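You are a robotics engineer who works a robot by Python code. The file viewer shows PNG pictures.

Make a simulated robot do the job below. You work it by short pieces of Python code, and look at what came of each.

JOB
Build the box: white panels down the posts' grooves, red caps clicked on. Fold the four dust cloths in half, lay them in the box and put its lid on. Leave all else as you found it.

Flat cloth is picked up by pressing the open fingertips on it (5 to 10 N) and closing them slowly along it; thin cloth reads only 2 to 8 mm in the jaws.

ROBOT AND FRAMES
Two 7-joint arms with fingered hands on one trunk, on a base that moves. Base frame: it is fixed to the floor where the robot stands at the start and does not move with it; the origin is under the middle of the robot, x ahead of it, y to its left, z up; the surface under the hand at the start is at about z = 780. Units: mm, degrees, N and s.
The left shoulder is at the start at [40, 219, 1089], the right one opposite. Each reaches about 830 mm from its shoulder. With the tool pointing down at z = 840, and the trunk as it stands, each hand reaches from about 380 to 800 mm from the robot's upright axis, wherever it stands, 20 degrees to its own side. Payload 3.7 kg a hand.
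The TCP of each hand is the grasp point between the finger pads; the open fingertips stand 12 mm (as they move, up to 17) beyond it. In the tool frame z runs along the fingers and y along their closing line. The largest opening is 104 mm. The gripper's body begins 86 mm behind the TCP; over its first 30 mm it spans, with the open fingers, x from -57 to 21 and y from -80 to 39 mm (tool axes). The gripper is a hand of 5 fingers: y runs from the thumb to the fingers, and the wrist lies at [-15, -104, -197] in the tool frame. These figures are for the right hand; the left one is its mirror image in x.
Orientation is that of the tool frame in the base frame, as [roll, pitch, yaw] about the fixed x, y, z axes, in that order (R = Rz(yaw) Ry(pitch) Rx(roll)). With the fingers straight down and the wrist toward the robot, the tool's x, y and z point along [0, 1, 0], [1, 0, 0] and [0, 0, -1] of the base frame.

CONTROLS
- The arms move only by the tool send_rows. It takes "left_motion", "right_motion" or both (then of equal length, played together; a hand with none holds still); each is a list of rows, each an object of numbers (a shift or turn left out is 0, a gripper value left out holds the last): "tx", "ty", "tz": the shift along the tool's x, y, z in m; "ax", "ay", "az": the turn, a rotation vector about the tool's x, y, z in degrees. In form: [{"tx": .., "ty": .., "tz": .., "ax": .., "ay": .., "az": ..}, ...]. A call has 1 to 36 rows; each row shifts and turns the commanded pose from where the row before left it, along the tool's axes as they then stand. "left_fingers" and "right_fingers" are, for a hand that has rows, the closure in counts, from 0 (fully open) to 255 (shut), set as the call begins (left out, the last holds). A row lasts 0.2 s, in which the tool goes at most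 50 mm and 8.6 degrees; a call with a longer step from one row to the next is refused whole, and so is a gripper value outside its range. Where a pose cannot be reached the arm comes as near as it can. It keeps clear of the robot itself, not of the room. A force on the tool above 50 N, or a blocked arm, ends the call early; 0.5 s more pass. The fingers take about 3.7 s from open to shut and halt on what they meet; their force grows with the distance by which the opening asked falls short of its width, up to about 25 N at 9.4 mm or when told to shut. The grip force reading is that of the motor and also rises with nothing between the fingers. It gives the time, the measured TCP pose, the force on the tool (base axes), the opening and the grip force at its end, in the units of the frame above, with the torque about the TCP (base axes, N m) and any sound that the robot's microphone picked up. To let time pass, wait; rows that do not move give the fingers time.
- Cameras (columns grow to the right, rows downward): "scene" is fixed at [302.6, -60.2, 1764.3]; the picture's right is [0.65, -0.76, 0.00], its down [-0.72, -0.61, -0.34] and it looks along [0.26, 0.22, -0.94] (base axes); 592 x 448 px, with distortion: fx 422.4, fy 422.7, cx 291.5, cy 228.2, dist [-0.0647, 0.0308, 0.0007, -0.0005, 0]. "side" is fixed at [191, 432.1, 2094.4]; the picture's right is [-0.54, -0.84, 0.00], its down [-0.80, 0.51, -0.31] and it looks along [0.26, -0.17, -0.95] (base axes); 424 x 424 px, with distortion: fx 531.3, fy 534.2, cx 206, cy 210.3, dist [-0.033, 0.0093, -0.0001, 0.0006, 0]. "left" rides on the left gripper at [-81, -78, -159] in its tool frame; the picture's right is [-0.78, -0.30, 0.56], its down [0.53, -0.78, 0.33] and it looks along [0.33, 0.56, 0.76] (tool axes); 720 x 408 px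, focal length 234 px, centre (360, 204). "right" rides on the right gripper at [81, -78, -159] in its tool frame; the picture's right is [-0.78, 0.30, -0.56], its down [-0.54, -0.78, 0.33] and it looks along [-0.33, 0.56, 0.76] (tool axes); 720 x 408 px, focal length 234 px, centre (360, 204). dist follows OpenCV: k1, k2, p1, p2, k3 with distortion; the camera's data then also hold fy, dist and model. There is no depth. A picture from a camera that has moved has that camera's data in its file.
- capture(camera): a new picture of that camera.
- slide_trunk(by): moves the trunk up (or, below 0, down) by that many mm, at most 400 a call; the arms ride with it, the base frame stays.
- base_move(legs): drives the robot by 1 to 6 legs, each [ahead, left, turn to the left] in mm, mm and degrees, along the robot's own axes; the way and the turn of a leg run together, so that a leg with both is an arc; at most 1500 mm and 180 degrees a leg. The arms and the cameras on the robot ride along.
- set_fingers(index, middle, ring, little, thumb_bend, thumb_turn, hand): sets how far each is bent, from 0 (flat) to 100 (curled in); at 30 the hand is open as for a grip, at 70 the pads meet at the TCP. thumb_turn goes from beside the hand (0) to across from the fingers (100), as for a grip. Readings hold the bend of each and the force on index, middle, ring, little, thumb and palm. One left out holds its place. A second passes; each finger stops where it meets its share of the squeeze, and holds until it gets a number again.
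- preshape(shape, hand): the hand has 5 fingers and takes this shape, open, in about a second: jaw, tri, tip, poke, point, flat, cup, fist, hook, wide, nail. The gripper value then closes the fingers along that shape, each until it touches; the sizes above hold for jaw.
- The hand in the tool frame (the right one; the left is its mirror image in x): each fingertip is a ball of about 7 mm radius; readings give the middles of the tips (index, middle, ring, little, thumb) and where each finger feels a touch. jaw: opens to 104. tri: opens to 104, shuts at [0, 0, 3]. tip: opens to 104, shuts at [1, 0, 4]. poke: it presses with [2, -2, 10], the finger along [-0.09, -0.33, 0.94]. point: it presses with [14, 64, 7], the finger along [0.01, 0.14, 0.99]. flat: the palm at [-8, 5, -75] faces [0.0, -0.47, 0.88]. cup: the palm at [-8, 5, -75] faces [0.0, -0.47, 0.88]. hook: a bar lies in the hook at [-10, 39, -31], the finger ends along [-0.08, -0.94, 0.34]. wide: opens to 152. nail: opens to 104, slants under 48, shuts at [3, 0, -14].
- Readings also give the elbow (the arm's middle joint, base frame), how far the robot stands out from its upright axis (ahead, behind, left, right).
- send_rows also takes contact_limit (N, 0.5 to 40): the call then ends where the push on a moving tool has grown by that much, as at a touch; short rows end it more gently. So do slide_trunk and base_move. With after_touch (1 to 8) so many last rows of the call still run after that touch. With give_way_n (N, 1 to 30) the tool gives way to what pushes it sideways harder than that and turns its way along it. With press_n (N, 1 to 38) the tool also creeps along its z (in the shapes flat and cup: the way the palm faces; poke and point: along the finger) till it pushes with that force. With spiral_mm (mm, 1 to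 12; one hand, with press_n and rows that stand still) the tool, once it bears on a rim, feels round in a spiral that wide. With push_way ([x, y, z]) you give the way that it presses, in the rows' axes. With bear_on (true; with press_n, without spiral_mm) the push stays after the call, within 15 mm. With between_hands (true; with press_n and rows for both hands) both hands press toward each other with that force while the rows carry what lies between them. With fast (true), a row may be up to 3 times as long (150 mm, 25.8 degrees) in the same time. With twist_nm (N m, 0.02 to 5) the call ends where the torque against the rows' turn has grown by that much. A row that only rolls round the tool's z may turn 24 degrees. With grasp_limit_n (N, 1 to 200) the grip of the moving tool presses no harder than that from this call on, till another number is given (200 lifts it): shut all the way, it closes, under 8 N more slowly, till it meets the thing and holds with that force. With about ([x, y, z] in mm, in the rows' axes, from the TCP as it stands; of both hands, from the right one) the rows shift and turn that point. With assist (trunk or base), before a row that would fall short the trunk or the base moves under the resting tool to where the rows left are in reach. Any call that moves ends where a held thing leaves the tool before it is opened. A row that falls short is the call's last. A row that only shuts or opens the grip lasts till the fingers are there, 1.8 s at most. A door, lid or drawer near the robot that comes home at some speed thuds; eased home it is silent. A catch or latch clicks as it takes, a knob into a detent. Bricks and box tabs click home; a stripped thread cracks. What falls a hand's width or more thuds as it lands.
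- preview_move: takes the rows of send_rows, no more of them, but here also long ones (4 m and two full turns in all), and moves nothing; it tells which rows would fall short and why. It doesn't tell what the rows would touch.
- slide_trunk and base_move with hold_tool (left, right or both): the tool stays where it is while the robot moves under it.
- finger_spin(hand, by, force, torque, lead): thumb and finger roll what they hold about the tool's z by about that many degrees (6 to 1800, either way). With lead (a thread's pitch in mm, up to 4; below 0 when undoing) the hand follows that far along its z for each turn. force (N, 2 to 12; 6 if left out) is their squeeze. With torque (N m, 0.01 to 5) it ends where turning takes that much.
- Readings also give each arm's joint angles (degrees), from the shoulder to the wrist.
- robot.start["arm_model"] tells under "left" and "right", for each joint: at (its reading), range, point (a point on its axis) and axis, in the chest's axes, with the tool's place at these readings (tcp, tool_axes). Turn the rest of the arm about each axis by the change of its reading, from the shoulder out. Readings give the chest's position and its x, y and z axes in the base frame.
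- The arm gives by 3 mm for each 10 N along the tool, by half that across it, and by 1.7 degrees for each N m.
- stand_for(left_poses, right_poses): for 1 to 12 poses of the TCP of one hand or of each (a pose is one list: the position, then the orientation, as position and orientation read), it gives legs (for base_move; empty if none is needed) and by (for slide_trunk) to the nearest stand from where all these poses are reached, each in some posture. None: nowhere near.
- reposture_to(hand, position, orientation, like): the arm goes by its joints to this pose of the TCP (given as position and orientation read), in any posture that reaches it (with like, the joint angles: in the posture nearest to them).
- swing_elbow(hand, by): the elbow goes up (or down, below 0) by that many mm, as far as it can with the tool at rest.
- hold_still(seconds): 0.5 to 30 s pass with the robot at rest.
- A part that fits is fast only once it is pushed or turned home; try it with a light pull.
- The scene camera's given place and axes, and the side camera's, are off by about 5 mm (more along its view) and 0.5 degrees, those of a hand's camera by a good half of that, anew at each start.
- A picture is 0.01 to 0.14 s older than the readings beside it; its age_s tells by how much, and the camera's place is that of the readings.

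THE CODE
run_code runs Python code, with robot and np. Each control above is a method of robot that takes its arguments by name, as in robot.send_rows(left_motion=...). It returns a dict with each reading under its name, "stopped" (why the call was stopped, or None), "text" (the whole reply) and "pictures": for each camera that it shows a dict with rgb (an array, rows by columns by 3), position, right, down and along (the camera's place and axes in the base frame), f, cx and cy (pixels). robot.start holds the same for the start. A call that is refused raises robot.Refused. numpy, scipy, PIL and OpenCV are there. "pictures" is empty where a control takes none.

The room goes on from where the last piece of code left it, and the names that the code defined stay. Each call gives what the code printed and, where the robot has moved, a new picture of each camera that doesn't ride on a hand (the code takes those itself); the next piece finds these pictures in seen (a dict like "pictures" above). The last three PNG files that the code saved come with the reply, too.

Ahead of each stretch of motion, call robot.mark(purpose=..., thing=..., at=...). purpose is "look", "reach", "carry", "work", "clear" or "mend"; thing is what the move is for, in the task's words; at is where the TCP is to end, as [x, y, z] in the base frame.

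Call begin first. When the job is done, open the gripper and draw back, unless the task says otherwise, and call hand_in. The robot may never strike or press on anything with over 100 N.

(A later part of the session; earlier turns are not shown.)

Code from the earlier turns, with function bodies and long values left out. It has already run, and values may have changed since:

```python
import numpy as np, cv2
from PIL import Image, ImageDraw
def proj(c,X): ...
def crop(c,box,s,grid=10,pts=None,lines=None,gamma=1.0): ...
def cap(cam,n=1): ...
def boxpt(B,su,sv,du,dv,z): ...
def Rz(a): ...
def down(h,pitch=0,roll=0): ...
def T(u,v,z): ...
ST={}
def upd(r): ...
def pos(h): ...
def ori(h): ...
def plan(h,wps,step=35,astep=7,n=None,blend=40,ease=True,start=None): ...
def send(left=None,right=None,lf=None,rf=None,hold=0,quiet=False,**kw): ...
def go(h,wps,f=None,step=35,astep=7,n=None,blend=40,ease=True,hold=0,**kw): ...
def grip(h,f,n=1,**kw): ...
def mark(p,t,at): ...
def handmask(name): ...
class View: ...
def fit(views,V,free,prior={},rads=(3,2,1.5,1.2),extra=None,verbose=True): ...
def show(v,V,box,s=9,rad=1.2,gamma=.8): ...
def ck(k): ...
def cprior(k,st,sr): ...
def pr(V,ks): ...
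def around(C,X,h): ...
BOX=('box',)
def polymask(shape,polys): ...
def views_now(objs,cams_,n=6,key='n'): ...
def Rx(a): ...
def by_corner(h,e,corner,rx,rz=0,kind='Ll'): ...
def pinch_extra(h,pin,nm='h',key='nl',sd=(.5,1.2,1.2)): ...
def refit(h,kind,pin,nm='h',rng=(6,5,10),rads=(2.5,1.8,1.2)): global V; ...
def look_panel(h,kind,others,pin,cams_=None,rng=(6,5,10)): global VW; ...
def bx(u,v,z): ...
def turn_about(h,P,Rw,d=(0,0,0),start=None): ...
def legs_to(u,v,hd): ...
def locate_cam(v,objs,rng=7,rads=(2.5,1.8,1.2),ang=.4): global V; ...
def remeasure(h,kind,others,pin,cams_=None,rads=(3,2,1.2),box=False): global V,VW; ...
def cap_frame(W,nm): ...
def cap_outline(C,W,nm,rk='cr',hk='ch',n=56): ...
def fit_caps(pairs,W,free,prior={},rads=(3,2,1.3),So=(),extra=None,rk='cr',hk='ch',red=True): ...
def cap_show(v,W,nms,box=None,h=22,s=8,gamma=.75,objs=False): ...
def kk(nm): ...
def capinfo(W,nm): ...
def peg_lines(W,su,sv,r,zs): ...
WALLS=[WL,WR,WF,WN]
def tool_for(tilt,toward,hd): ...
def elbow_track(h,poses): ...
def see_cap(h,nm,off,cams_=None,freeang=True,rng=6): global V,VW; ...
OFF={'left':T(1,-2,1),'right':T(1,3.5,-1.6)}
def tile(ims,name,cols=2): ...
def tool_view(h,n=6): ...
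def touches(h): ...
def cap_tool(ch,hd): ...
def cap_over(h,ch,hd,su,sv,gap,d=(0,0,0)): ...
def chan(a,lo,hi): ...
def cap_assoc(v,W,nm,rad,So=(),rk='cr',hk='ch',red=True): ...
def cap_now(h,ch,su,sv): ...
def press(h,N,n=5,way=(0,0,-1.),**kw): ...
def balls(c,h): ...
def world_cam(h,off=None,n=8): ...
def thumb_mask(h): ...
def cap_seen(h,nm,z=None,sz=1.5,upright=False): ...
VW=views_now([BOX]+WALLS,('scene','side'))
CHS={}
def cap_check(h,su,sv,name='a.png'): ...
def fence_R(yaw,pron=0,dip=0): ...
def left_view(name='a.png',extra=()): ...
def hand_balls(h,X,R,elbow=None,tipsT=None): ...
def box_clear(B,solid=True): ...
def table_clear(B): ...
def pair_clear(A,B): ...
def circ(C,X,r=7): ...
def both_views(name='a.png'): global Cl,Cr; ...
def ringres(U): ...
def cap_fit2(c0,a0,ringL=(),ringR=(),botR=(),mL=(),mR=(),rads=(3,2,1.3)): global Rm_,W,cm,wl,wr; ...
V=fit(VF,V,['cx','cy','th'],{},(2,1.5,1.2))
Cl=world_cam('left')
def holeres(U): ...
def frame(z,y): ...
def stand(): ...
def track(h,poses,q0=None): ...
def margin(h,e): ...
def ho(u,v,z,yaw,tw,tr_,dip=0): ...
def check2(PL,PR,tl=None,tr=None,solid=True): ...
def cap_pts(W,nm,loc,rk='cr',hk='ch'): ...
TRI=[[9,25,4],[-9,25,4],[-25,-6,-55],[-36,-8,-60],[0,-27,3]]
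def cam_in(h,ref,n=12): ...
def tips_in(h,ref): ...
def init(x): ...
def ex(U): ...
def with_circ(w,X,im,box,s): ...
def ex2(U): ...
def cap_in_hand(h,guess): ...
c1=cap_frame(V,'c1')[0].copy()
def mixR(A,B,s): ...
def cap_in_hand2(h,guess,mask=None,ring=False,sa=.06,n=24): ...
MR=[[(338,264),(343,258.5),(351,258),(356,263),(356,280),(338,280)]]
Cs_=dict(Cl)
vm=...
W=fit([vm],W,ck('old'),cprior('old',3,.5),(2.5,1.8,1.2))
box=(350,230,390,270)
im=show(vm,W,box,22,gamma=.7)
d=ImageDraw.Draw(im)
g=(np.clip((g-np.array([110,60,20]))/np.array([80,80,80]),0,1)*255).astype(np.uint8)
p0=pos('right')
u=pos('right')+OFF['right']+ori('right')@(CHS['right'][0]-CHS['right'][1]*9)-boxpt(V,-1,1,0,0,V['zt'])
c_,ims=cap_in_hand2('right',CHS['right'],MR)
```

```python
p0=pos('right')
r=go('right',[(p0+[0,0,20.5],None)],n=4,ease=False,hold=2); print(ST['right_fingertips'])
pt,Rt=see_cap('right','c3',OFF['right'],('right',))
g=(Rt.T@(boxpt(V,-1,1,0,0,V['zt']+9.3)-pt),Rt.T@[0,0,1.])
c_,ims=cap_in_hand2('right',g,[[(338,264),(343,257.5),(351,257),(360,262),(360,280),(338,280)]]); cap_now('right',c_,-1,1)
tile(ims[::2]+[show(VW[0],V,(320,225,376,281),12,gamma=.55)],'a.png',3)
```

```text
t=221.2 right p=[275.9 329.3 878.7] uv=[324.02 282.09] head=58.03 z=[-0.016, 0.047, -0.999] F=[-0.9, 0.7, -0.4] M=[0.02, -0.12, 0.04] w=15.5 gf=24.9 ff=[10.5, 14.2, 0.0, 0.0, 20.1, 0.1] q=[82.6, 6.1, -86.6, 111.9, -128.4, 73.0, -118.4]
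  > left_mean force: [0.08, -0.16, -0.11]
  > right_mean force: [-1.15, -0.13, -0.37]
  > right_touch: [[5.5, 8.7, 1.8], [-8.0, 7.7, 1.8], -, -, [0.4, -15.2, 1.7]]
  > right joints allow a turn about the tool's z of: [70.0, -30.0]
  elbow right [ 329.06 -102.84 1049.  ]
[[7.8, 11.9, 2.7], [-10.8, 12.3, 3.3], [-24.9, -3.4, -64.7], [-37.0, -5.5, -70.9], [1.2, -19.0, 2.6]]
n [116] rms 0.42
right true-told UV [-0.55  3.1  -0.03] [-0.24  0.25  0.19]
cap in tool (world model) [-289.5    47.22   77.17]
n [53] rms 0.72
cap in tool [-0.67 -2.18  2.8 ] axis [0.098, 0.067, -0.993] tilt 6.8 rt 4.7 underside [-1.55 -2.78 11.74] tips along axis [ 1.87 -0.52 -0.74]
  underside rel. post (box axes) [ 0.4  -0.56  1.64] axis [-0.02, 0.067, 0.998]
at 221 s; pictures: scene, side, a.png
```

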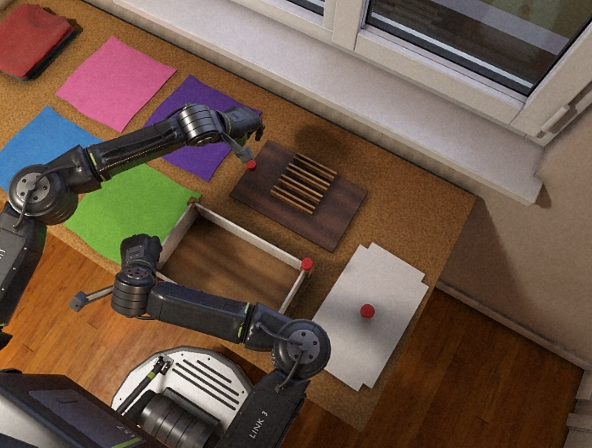

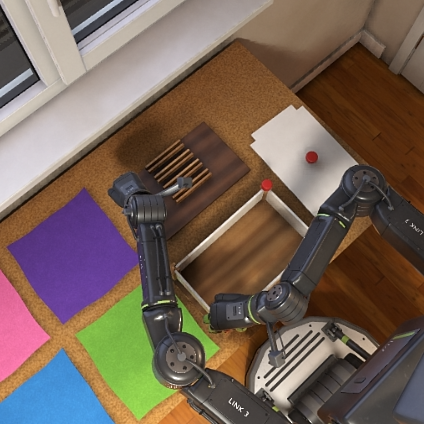

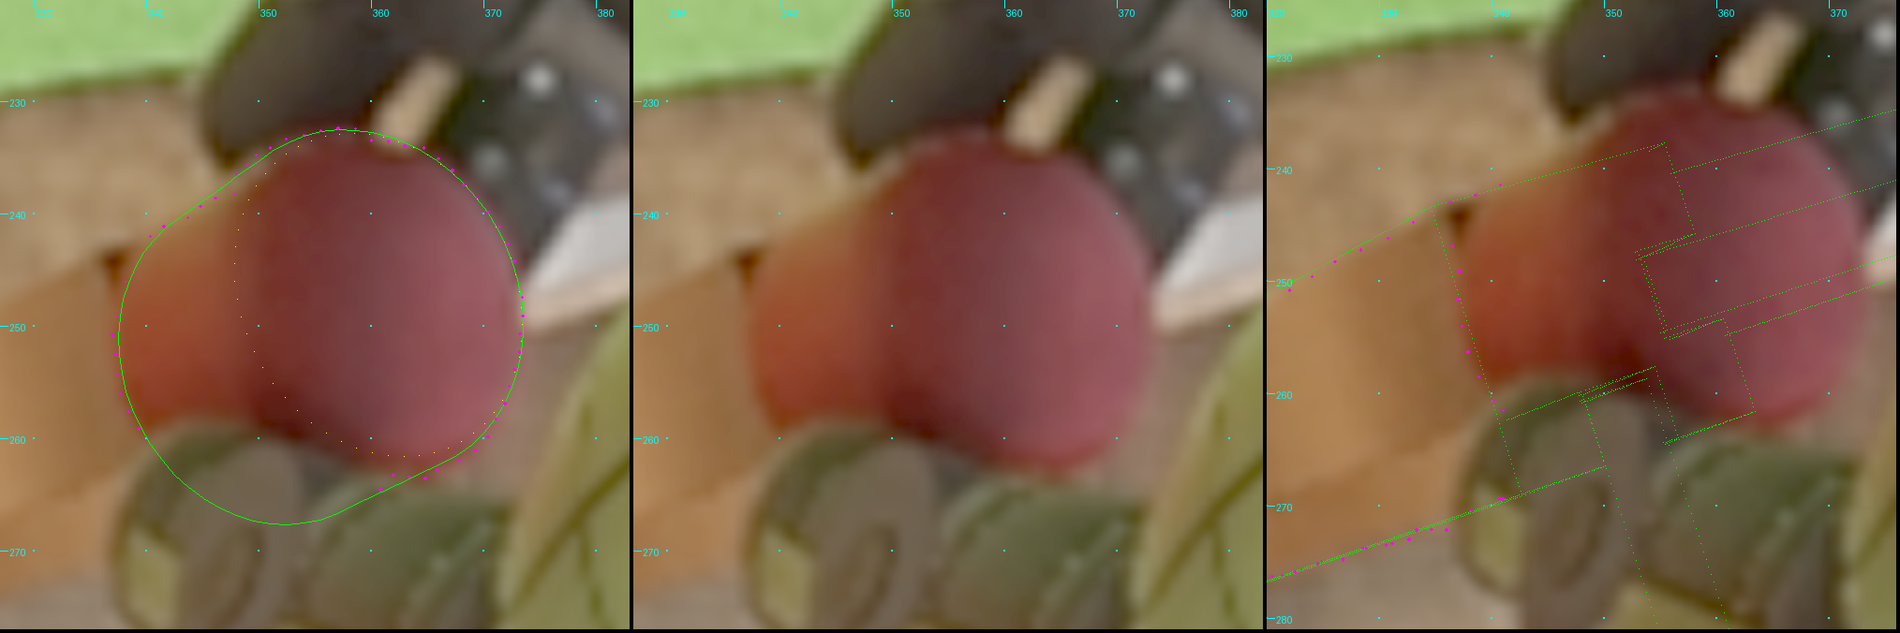

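```python
p0=pos('right')
r=go('right',[(p0+[0,0,2.6],None)],n=1,ease=False,hold=2)
pull=ST['right_mean force'][2]+.3; print('pull',pull)
pt,Rt=see_cap('right','c3',OFF['right'],('right',))
g=(Rt.T@(boxpt(V,-1,1,0,0,V['zt']+9.3)-pt),Rt.T@[0,0,1.])
c_,ims=cap_in_hand2('right',g,[[(338,264),(343,257.5),(351,257),(360,262),(360,280),(338,280)]]); cap_now('right',c_,-1,1)
if pull<-1.5:
    mark('clear','red cap',pos('right')); grip('right',150)
    pt,Rt=see_cap('right','c3',OFF['right'],('right',))
    g=(Rt.T@(boxpt(V,-1,1,0,0,V['zt']+9.3)-pt),Rt.T@[0,0,1.])
    w=View('t',world_cam('right',n=16),[],thumb_mask('right'),'none'); P=boxpt(V,-1,1,0,0,V['zt']); w.cam=VW[0].C(V)
    W=dict(V); W.update(zip(kk('s'),[P[0],P[1],P[2]+9.3,0,0])); W=fit_caps([(w,'s')],W,['sx','sy','sz'],{'sx':(P[0],.2),'sy':(P[1],.2)}); print('gap',W['sz']-9-P[2],W['sx']-P[0],W['sy']-P[1])
    ims[1]=cap_show(w,W,'s',h=28,s=12,gamma=.5)
tile(ims,'a.png',3)
```

```text
t=222.7 right p=[275.8 329.4 881.8] uv=[323.93 282.2 ] head=58.03 z=[-0.016, 0.047, -0.999] F=[0.3, -0.4, -0.4] M=[0.0, -0.09, 0.0] w=14.9 gf=24.6 ff=[10.8, 15.9, 0.1, 0.0, 22.9, 0.1] q=[82.9, 6.0, -86.3, 112.0, -128.0, 73.3, -118.4]
  > left_mean force: [0.1, -0.13, -0.11]
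  > right_mean force: [0.4, -0.11, -0.46]
  > right_touch: [[6.6, 9.0, 1.4], [-7.7, 8.2, 2.5], -, -, [0.8, -15.4, 2.1]]
  > right joints allow a turn about the tool's z of: [70.0, -30.0]
  elbow right [ 329.15 -101.64 1051.1 ]
pull -0.16000000000000003
n [133] rms 0.44
right true-told UV [-1.16  2.53 -3.14] [-0.4  -0.34  0.21]
cap in tool (world model) [-288.96   47.6    80.26]
n [54] rms 0.7
cap in tool [-0.03 -2.4   2.11] axis [0.065, 0.058, -0.996] tilt 5.0 rt 4.5 underside [-0.61 -2.93 11.07] tips along axis [ 0.9  -0.85 -1.89]
  underside rel. post (box axes) [-1.09 -0.51  2.32] axis [-0.002, 0.038, 0.999]
at 223 s; pictures: scene, side, a.png
```

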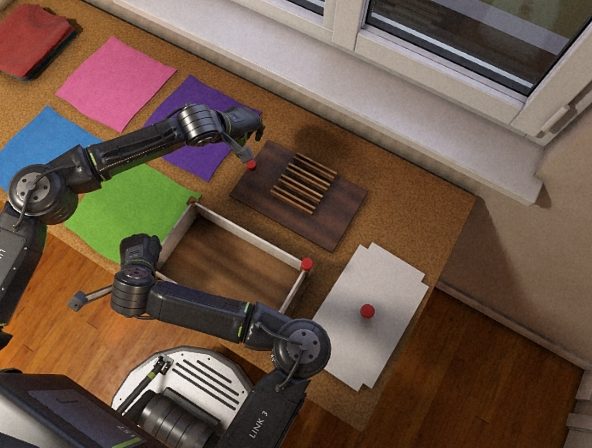

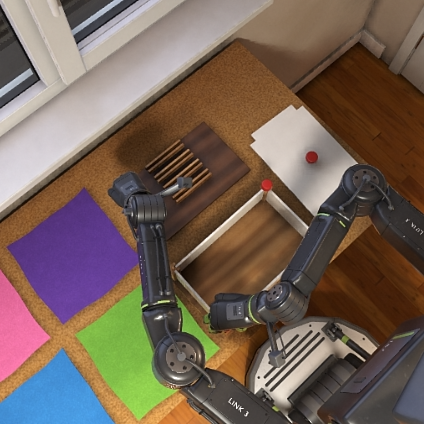

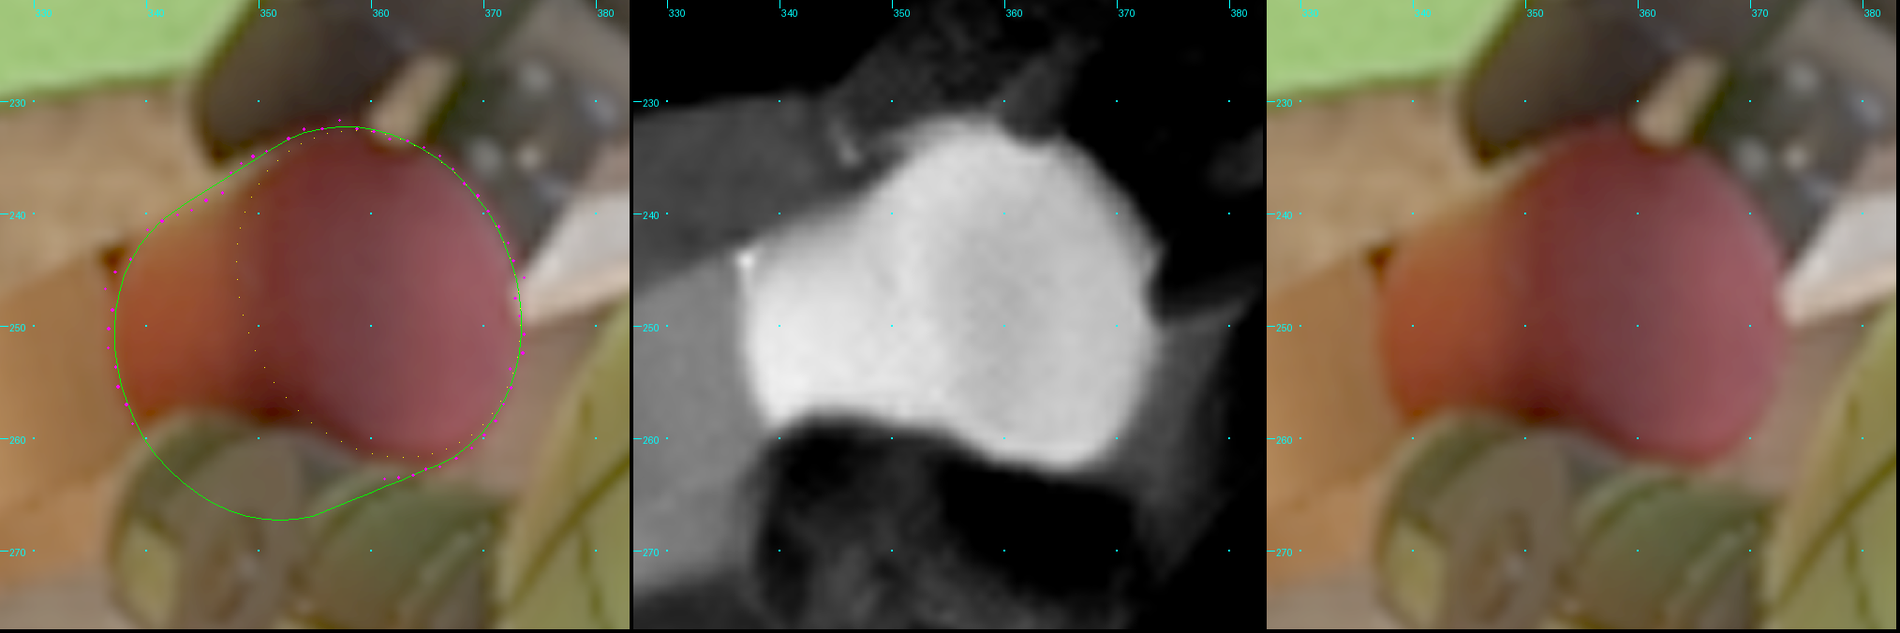

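```python
mark('clear','red cap',pos('right')-[0,0,3.5])
go('right',[(pos('right')-[0,0,3.6],None)],n=2,ease=False,quiet=True)
r=grip('right',150)
pt,Rt=see_cap('right','c3',T(-.3,3,0),('right',))
w=View('t',VW[0].C(V),[],thumb_mask('right'),'none'); P=boxpt(V,-1,1,0,0,V['zt'])
W=dict(V); W.update(zip(kk('s'),[P[0],P[1],P[2]+9.3,0,0])); W=fit_caps([(w,'s')],W,['sx','sy','sz'],{'sx':(P[0],.2),'sy':(P[1],.2)}); print('gap',W['sz']-9-P[2],W['sx']-P[0],W['sy']-P[1])
mark('reach','red cap',c1)
r=upd(robot.preshape(shape='tri',hand='left'))
tile([cap_show(w,W,'s',h=28,s=12,gamma=.5,objs=True),crop(cap('left',4),(250,120,500,370),2.7,grid=0)],'a.png')
```

```text
t=226.2 right p=[276.4 329.  878.3] uv=[324.46 281.71] head=57.93 z=[-0.018, 0.046, -0.999] F=[-0.1, 0.3, -0.3] M=[-0.02, -0.03, -0.01] w=43.2 gf=0.0 ff=[0.0, 0.0, 0.1, 0.0, 0.0, 0.0] q=[82.6, 6.2, -86.6, 111.8, -128.3, 72.9, -118.4]
  > left_mean force: [0.1, -0.14, -0.1]
  > right_mean force: [-0.11, 0.43, -0.98]
  > right joints allow a turn about the tool's z of: [70.0, -30.0]
  elbow right [ 329.09 -102.65 1048.9 ]
n [122] rms 0.43
right true-told UV [-0.63  2.4  -0.03] [-0.28  0.22  0.41]
cap in tool (world model) [-288.67   47.38   76.45]
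n [68] rms 0.65
gap 1.1530991820775398 0.034073903315402276 0.023263938707486886
Traceback (most recent call last):
  File "code146", line 9, in <module>
    tile([cap_show(w,W,'s',h=28,s=12,gamma=.5,objs=True),crop(cap('left',4),(250,120,500,370),2.7,grid=0)],'a.png')
          ~~~~~~~~^^^^^^^^^^^^^^^^^^^^^^^^^^^^^^^^^^^^^^
ValueError: need at least one array to concatenate
at 227 s; pictures: scene, side
```

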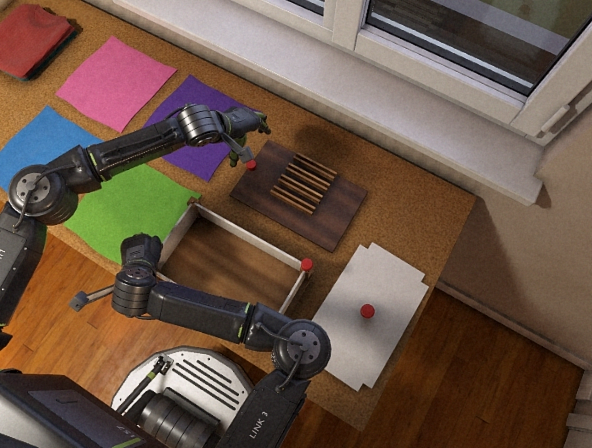

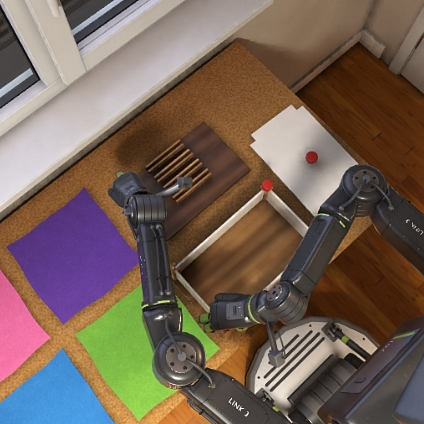

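```python
OFF['left']=T(1,-3.5,0.5); RL=down(2); CAPIN=np.array([0,-1.5,9.])
XL=c1-RL@CAPIN-OFF['left']; pr_=pos('right')
XRw=T(425,25,975); RRw=down(29)
PR=plan('right',[(pr_+[0,0,70],None),(XRw,RRw)],blend=30); n=len(PR); PL=plan('left',[(XL+[0,0,32],RL)],n=n)
check2(PL,PR,tl=[[-a,b,c] for a,b,c in TRI])
mark('reach','red cap',XL)
r=send(PL,PR,lf=162)
V.update(c1z=796.3)
(cL,aL),i1=cap_seen('left','c1',796.3,1.2,upright=True)
VF=views_now([BOX]+WALLS,('scene','side'),8); V=fit(VF,V,['cx','cy','th'],{},(2,1.5,1.2)); pr(V,['cx','cy','th'])
i1.save('a.png')
```

```text
rows: boxL boxR tabL tabR pair errL errR elbL elbR
[[ 129  128  126  123  119  116  113  109  105  102   99   97]
 [   3   22   51   60   75   81   84   88   91   94   97   93]
 [ 100   96   90   85   80   75   69   64   59   54   50   48]
 [ 101  127  155  162  166  169  172  175  178  182  184  186]
 [  86   74   56   64   78   95  111  120  119  126  134  140]
 [   0    0    0    0    0    0    0    0    0    0    0    0]
 [   0    0    0    0    0    0    0    0    0    0    0    0]
 [1106 1104 1101 1099 1096 1094 1091 1088 1085 1083 1080 1079]
 [1056 1071 1087 1092 1094 1095 1096 1097 1097 1098 1098 1098]]
[ 317.8   404.18 1079.37    0.     88.82   13.49 -102.02   45.08   79.53  -47.28   31.39] [ 259.06 -299.25 1098.16    0.     90.91   44.54  -73.91  121.17 -111.8    83.89 -123.16]
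t=230.6 left p=[633.3 353.5 837.7] uv=[680.8  250.08] head=1.90 z=[-0.0, 0.003, -1.0] F=[0.0, -0.3, 0.0] M=[0.03, 0.0, 0.02] w=38.0 gf=0.0 ff=[0.0, 0.0, 0.0, 0.0, 0.0, 0.1] q=[88.8, 14.1, -101.0, 46.2, 78.0, -47.9, 32.0]
t=230.6 right p=[415.6  91.6 975.4] uv=[424.81  25.46] head=29.00 z=[-0.002, 0.003, -1.0] F=[-0.3, 0.1, -0.6] M=[0.01, -0.07, -0.03] w=43.2 gf=0.0 ff=[0.0, 0.1, 0.1, 0.1, 0.1, 0.1] q=[90.5, 44.5, -73.2, 121.5, -111.9, 84.2, -123.0]
  > left joints allow a turn about the tool's z of: [30.0, -50.0]
  > right joints allow a turn about the tool's z of: [320.0, -30.0]
  elbow left [ 316.71  407.27 1079.9 ]
  elbow right [ 257.4  -298.95 1097.9 ]
n [70] rms 0.47
c1 centre UV [678.73 246.55 796.37] tilt 0.0 toward 0 (UV) sd [0.36 0.39 0.87 0.   0.  ]
n [232, 287] rms 0.44
cx=388.70±0.08  cy=196.07±0.09  th=10.03±0.05
at 231 s; pictures: scene, side, a.png
```

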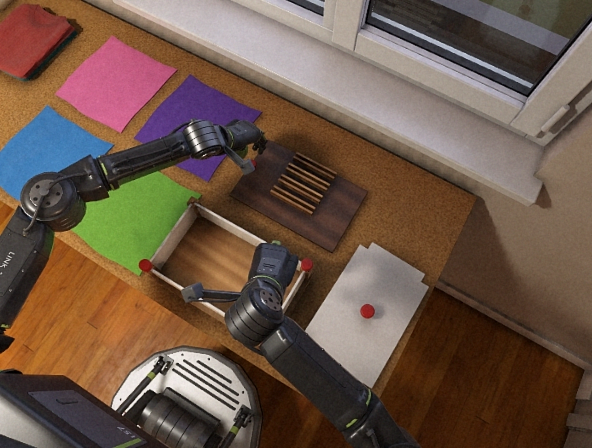

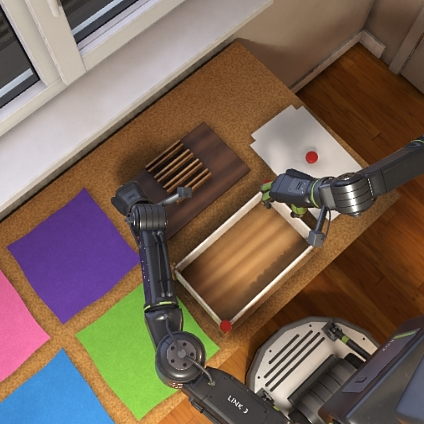

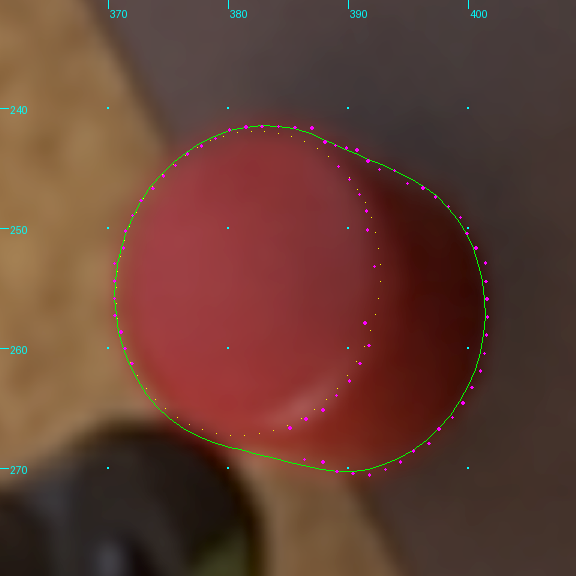

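```python
XL=cL-RL@CAPIN-OFF['left']; print(XL-pos('left'))
r=go('left',[(XL,RL)],step=10,quiet=True)
V.update(zip(kk('c1')[:3],cL))
(cL2,aL2),i1=cap_seen('left','c1',cL[2],1.2,upright=True); ct=ori('left').T@(cL2-pos('left')-OFF['left']); print('in tool',ct)
d=ori('left')@(ct-CAPIN); d=d if np.linalg.norm(d)>1 else d*0
if np.linalg.norm(d)<3.5:
    r=send(left=[(pos('left')+d,ori('left'))],lf=255,hold=6,grasp_limit_n=18); print(ST['left_fingertips'])
    CHS['left'],i2=cap_in_hand('left',(np.array([0,-2,9.]),np.array([0,0,-1.])))
    tile([i1,i2],'a.png')
```

```text
[ -1.53  -0.46 -32.83]
n [75] rms 0.56
c1 centre UV [678.84 246.49 795.36] tilt 0.0 toward 0 (UV) sd [0.35 0.4  0.68 0.   0.  ]
in tool [ 0.42 -0.94  9.93]
t=234.1 left p=[632. 353. 804.] uv=[679.44 249.79] head=1.90 z=[0.004, -0.003, -1.0] F=[0.2, -0.3, -0.1] M=[0.02, -0.01, 0.02] w=18.2 gf=14.0 ff=[7.4, 5.2, 0.0, 0.0, 12.8, 0.1] q=[85.3, 13.6, -101.0, 44.8, 76.0, -44.8, 32.7]
  > left_mean force: [0.07, -0.22, 0.19]
  > left_touch: [[-5.6, 10.2, 3.8], [6.5, 11.0, 3.2], -, -, [-0.2, -13.3, 3.4]]
  > right_mean force: [-0.26, 0.06, -0.48]
  > left joints allow a turn about the tool's z of: [30.0, -40.0]
  elbow left [ 315.12  404.89 1061.  ]
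[[-8.8, 13.8, 4.2], [9.0, 15.1, 2.6], [25.0, -6.7, -61.3], [35.2, -7.6, -66.9], [0.0, -18.0, 3.4]]
n [55] rms 0.45
cap in tool [ 0.47 -0.35  8.09] axis [0.055, -0.008, -0.998] tilt 3.2 rt 4.9 underside [-0.03 -0.27 17.08] tips along axis [3.26 5.83 4.81]
at 234 s; pictures: scene, side, a.png
```

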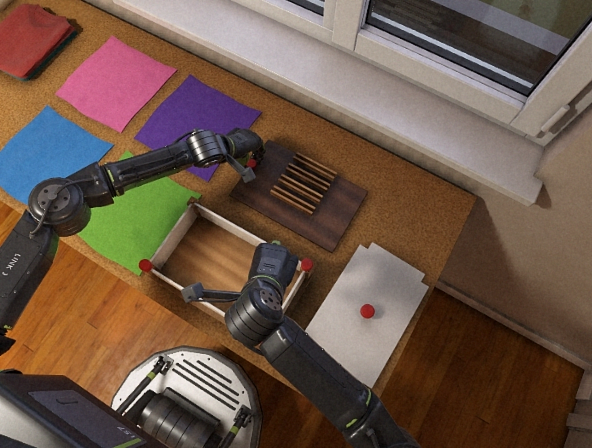

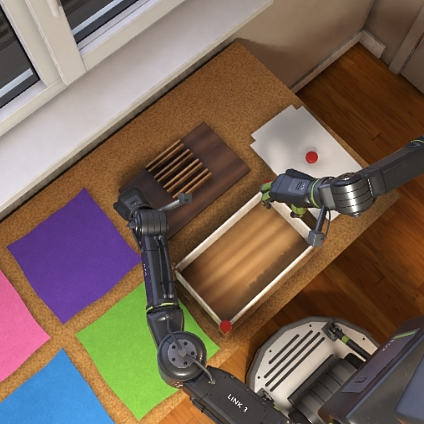

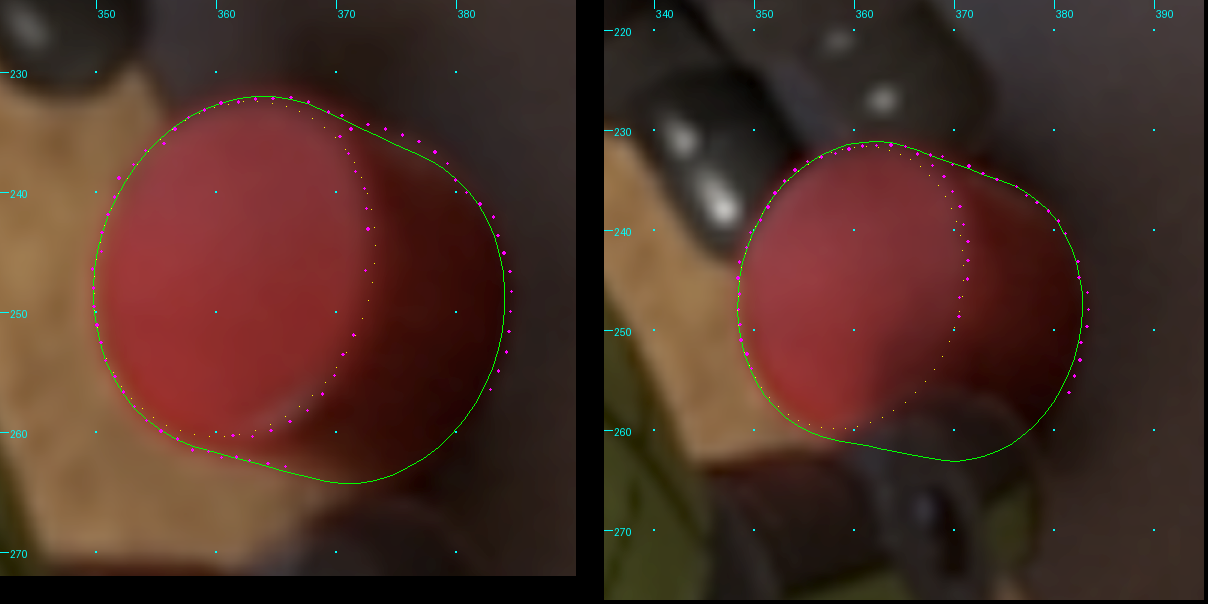

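```python
a=np.array([.02,0,-1]);CHS['left']=(np.array([.4,-.5,8.3]),a/np.linalg.norm(a)); OFF['left']=T(.5,-2,0)
XL,RL=cap_over('left',CHS['left'],-10,1,1,22); pl=pos('left')
PL=plan('left',[(pl+[0,0,14],None)],n=2,ease=False); PL+=plan('left',[(pl+T(-15,3,118),None),(XL,RL)],start=PL[-1],blend=45)
mark('carry','red cap',XL)
r=send(PL)
c_=cap_check('left',1,1)
```

```text
t=236.8 left p=[449.9 362.7 904.7] uv=[501.1  287.85] head=-9.80 z=[-0.0, 0.018, -1.0] F=[0.1, 0.1, -0.2] M=[-0.03, 0.01, 0.0] w=16.8 gf=17.9 ff=[10.1, 8.0, 0.0, 0.0, 16.1, 0.0] q=[103.2, 46.5, -104.6, 106.0, 70.0, -55.9, 47.8]
  > left_touch: [[-6.9, 11.0, 4.4], [6.5, 10.2, 3.0], -, -, [0.1, -12.9, 3.4]]
  > left joints allow a turn about the tool's z of: [140.0, -160.0]
  elbow left [ 227.98  564.28 1138.1 ]
  underside rel. post (box axes) [-0.21 -0.11 22.25] axis [0.004, 0.001, 1.0]
n [52] rms 0.64
cap in tool [ 0.42 -0.98  7.94] axis [0.02, 0.101, -0.995] tilt 5.9 rt 4.8 underside [ 0.24 -1.89 16.9 ] tips along axis [5.04 5.75 2.79]
n [370] rms 0.52
left true-told UV [ 0.37 -3.09  0.17] [ 0.18  0.12 -0.04]
cap in tool (world model) [-120.4   116.02  110.52]
  underside rel. post (box axes) [-1.66 -0.71 22.82] axis [0.099, -0.033, 0.994]
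[[-8.8, 13.8, 4.2], [9.9, 14.2, 3.9], [25.0, -3.9, -64.8], [37.9, -5.4, -69.9], [0.0, -18.0, 3.4]]
at 237 s; pictures: scene, side, a.png
```

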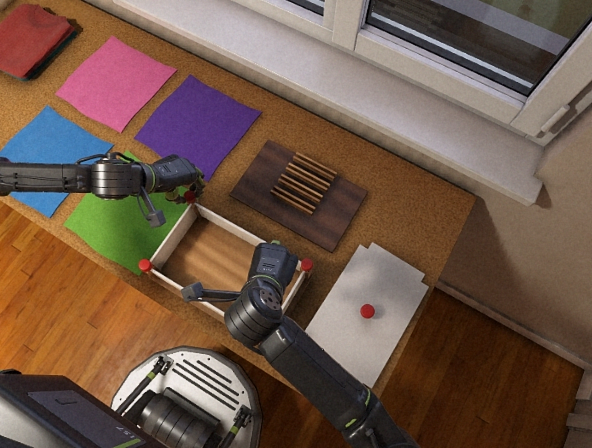

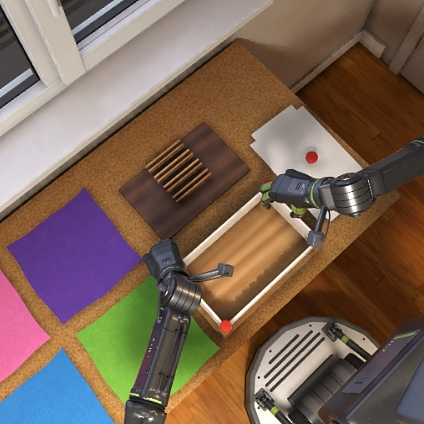

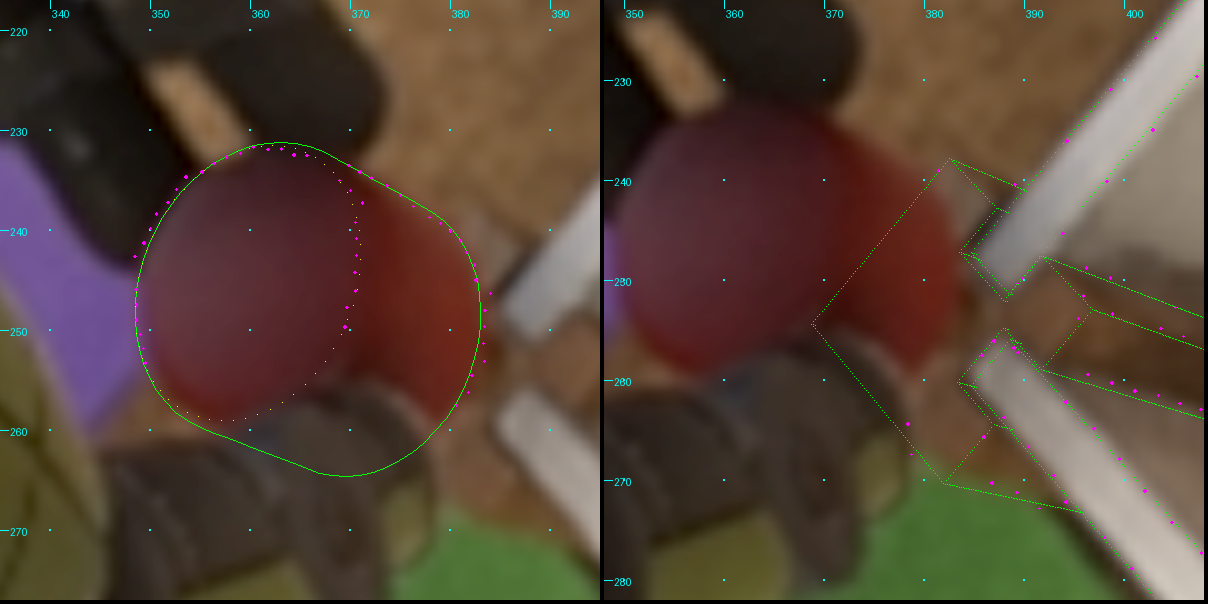

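```python
ML=[[(355,260),(361,256),(368,255),(374,257),(379,262),(379,280),(355,280)]]
c_,ims=cap_in_hand2('left',CHS['left'],ML); cap_now('left',c_,1,1)
vl=VW[0]
ptr,Rtr=see_cap('right','c3',T(0.5,3,0),('right',)); vr=VW[0]
cw=pos('left')+OFF['left']+ori('left')@c_[0]; aw=ori('left')@c_[1]
W=dict(V);W.update(zip(kk('s'),[*cw,aw[0]/aw[2],aw[1]/aw[2]]))
wr=View('r',vr.C(V),[],np.zeros((408,720),np.uint8),'none')
tile([ims[0],ims[1],cap_show(wr,W,'s',h=28,s=12,gamma=.6),show(vr,V,around(wr.cam,cw,28),12,gamma=.6)],'a.png',2)
```

```text
n [47] rms 0.66
cap in tool [ 0.4  -0.83  8.3 ] axis [-0.053, 0.044, -0.998] tilt 3.9 rt 5.0 underside [ 0.87 -1.22 17.28] tips along axis [5.21 4.55 4.16]
  underside rel. post (box axes) [-0.82 -0.33 22.45] axis [0.021, -0.082, 0.996]
n [660] rms 0.5
right true-told UV [ 0.83  2.78 -0.81] [-0.18  0.    0.17]
cap in tool (world model) [ 49.99 174.64 183.12]
at 237 s; pictures: a.png
```

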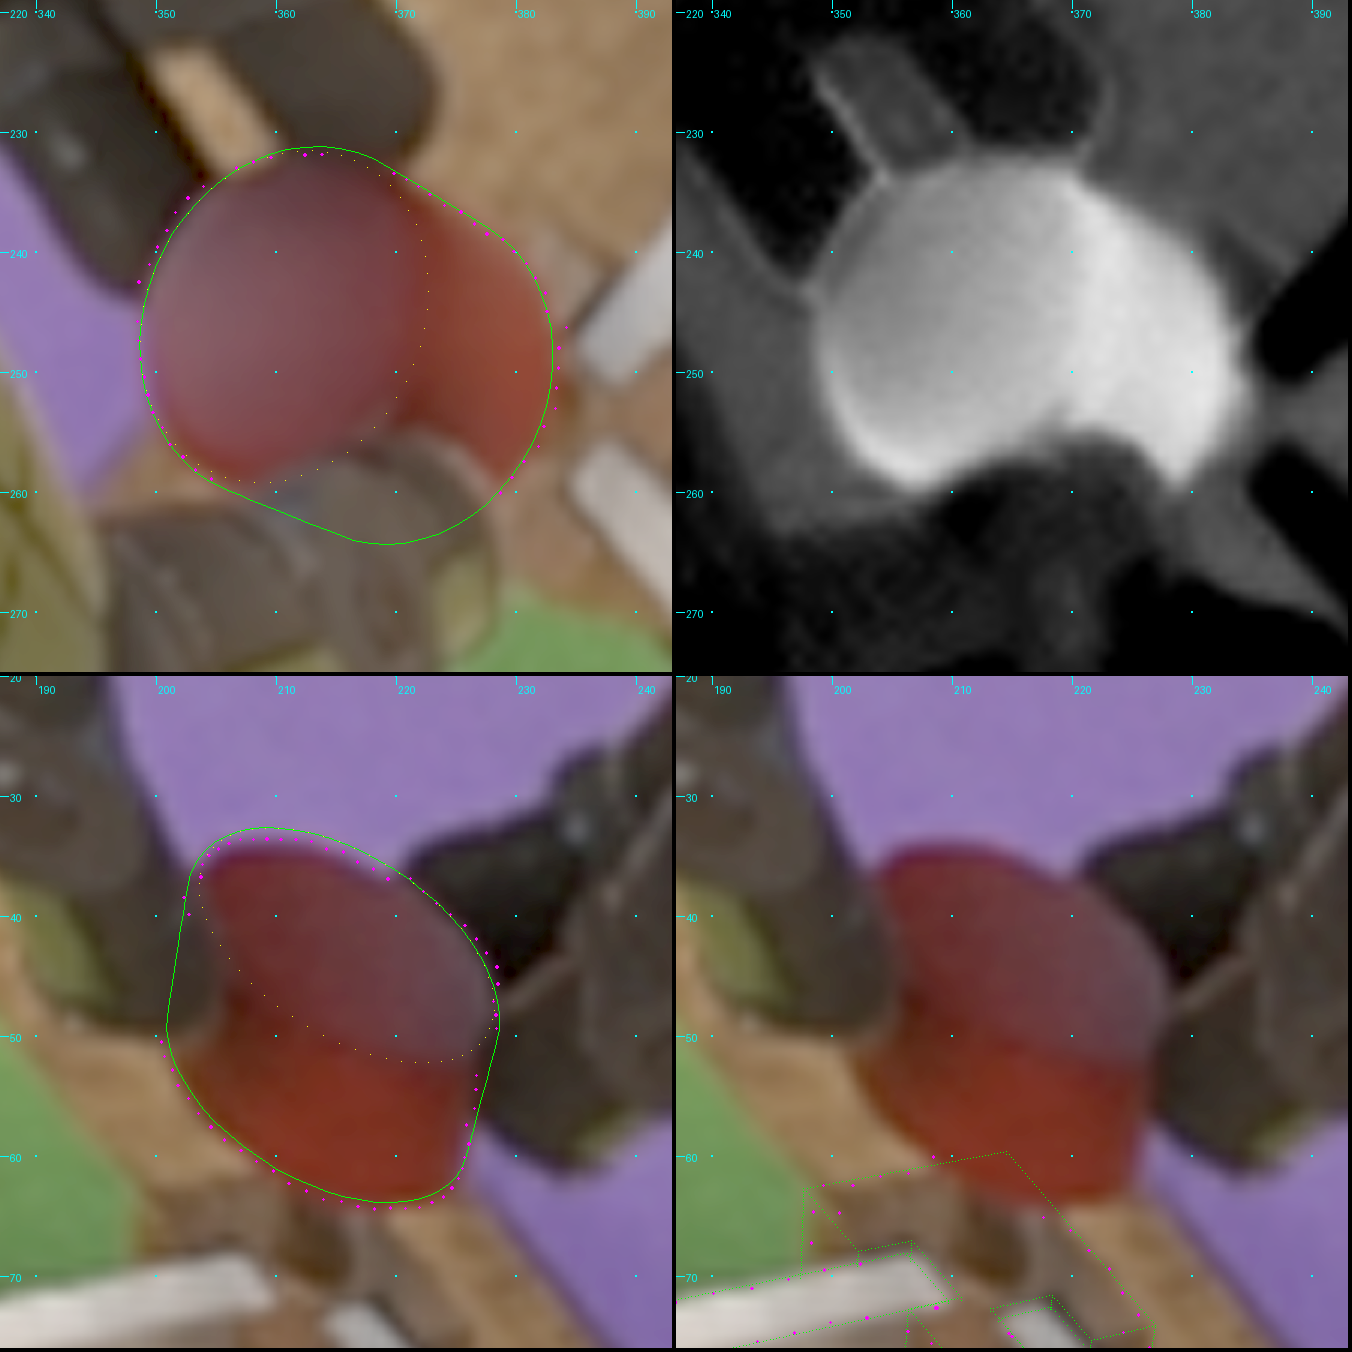

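```python
wl=View('l',vl.C(V),[],polymask((408,720),ML),'none'); wl.img=cap('left',20)['rgb'].astype(np.float32)
wr=View('r',vr.C(V),[],polymask((408,720),[[(195,36),(203,37),(206,42),(206,49),(200,51),(190,50)],[(227,48),(226,57),(235,57),(235,48)]]),'none')
W=fit_caps([(wl,'s'),(wr,'s')],W,kk('s'),{},rads=(2.5,1.8,1.3)); cw,Rw=cap_frame(W,'s')
CHS['left']=(ori('left').T@(cw-pos('left')-OFF['left']),ori('left').T@Rw[:,2]); print(CHS['left'][0],CHS['left'][1].round(3)); cap_now('left',CHS['left'],1,1)
X1,RL=cap_over('left',CHS['left'],-10,1,1,11.5)
go('left',[(X1,RL)],n=3,quiet=True); cap_now('left',CHS['left'],1,1); print(ST['left_fingertips'])
pt,Rt=see_cap('left','c3',OFF['left'],('left',)); cap_now('left',CHS['left'],1,1)
c_,ims=cap_in_hand2('left',CHS['left'],ML); cap_now('left',c_,1,1)
cw=pos('left')+OFF['left']+ori('left')@CHS['left'][0]; aw=ori('left')@CHS['left'][1];W.update(zip(kk('s'),[*cw,aw[0]/aw[2],aw[1]/aw[2]]))
wl=View('l',VW[0].C(V),[],polymask((408,720),ML),'none'); wr.cam['rgb']=cap('right',12)['rgb']; wr.img=wr.cam['rgb'].astype(np.float32); wr.mask=np.roll(wr.mask,(8,-1),(0,1))
W=fit_caps([(wl,'s'),(wr,'s')],W,kk('s'),{},rads=(2.5,1.8,1.3)); cw,Rw=cap_frame(W,'s')
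CHS['left']=(ori('left').T@(cw-pos('left')-OFF['left']),ori('left').T@Rw[:,2]); cap_now('left',CHS['left'],1,1)
tile([cap_show(wl,W,'s',h=28,s=12,gamma=.6),cap_show(wr,W,'s',h=28,s=12,gamma=.6)],'a.png',2)
```

```text
n [50, 50] rms 0.69
[ 1.07 -0.31  9.83] [-0.04  0.08 -1.  ]
  underside rel. post (box axes) [-0.42  0.13 20.94] axis [0.056, -0.081, 0.995]
  underside rel. post (box axes) [-0.19 -0.74 12.04] axis [0.002, 0.0, 1.0]
[[-9.4, 14.0, 5.1], [9.0, 14.7, 3.8], [25.0, -3.9, -64.8], [37.9, -5.4, -69.9], [0.0, -18.0, 3.4]]
n [366] rms 0.54
left true-told UV [ 0.12 -2.92  0.46] [ 0.14  0.14 -0.07]
cap in tool (world model) [-113.38  109.48  117.73]
  underside rel. post (box axes) [-0.44 -0.57 12.34] axis [0.002, 0.0, 1.0]
n [53] rms 0.67
cap in tool [ 0.54 -0.61  9.54] axis [-0.05, 0.039, -0.998] tilt 3.6 rt 5.0 underside [ 0.99 -0.97 18.53] tips along axis [5.5  5.91 5.48]
  underside rel. post (box axes) [-0.57 -0.97 12.62] axis [-0.037, 0.004, 0.999]
n [52, 50] rms 0.66
  underside rel. post (box axes) [-0.44 -0.9  11.66] axis [0.004, 0.023, 1.0]
at 238 s; pictures: scene, side, a.png
```

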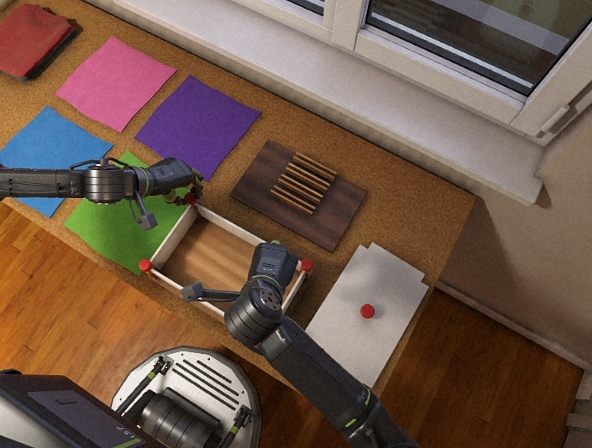

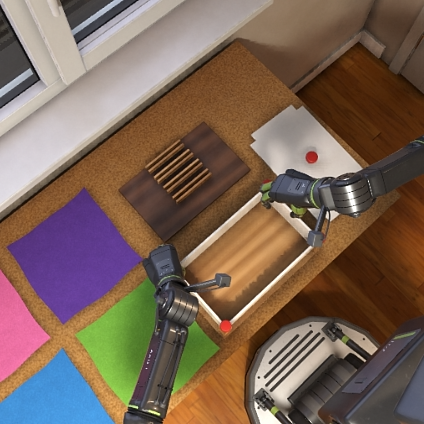

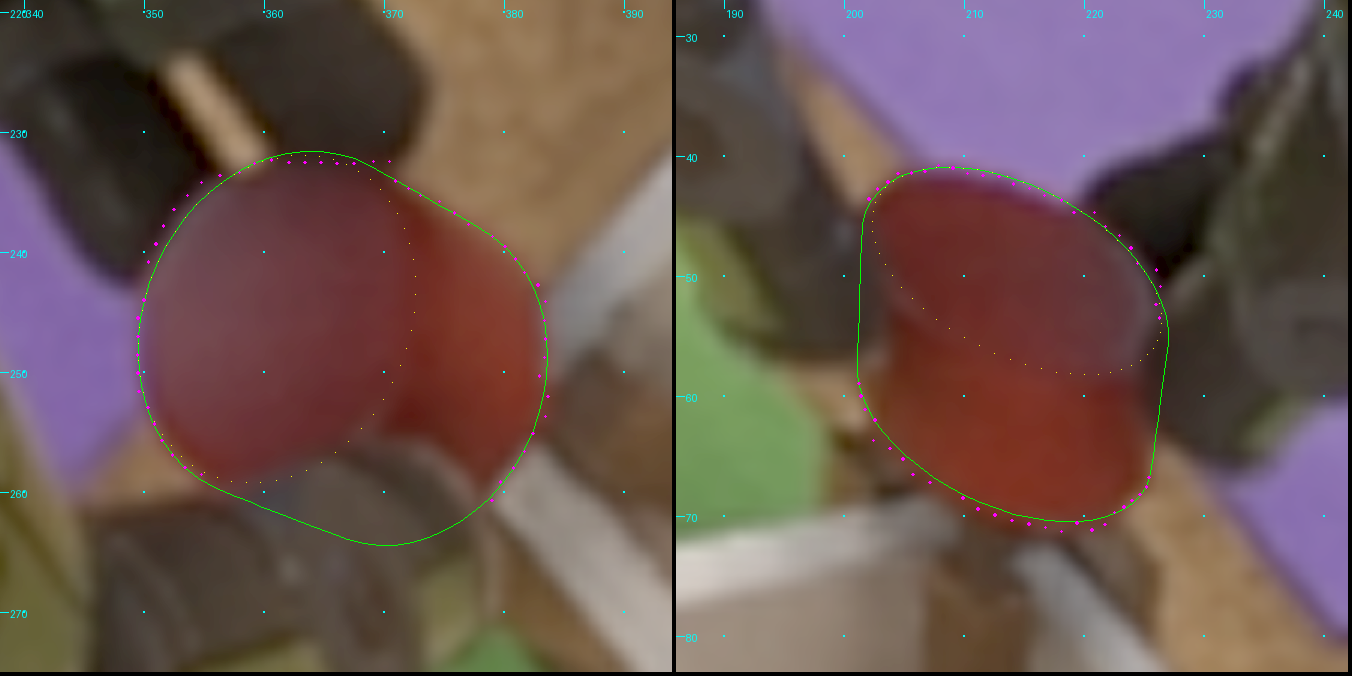

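```python
p0=pos('left'); mark('work','red cap',p0-[0,0,11])
r=go('left',[(p0+bx(.45,.85,-2),None),(p0+bx(.45,.85,-11),None)],n=6,ease=False,contact_limit=6,blend=0); print(ST['left_fingertips'])
pt,Rt=see_cap('left','c3',OFF['left'],('left',)); cap_now('left',CHS['left'],1,1)
c_,ims=cap_in_hand2('left',CHS['left'],ML); cap_now('left',c_,1,1)
tile([ims[0],crop(cap('right',8),(185,35,241,91),12,gamma=.6)],'a.png')
```

```text
t=239.7 left p=[449.7 363.9 885.6] uv=[501.09 289.07] head=-10.13 z=[0.067, -0.053, -0.996] F=[-1.2, -0.3, 2.4] M=[-0.01, 0.07, 0.01] w=14.5 gf=17.7 ff=[11.3, 10.0, 0.0, 0.1, 17.4, 0.0] q=[98.9, 50.2, -104.3, 108.3, 63.6, -49.0, 50.9]
  > left_touch: [[-6.0, 10.7, 3.7], [5.5, 10.4, 4.1], -, -, [-1.0, -13.6, 3.4]]
  > left joints allow a turn about the tool's z of: [180.0, -150.0]
  elbow left [ 217.    578.07 1118.8 ]
[[-9.4, 14.0, 5.1], [9.0, 14.7, 3.8], [25.0, -3.9, -64.8], [37.9, -5.4, -69.9], [0.0, -18.0, 3.4]]
n [339] rms 0.54
left true-told UV [ 0.74 -3.2   0.63] [ 0.11  0.22 -0.08]
cap in tool (world model) [-114.42  109.1   107.54]
  underside rel. post (box axes) [ 0.99 -0.63  1.53] axis [0.004, 0.023, 1.0]
n [53] rms 0.63
cap in tool [ 0.59 -0.68  9.55] axis [-0.047, 0.059, -0.997] tilt 4.3 rt 5.0 underside [ 1.01 -1.2  18.53] tips along axis [5.78 6.24 5.15]
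  underside rel. post (box axes) [ 0.64 -0.59  2.47] axis [-0.018, -0.001, 1.0]
at 240 s; pictures: scene, side, a.png
```

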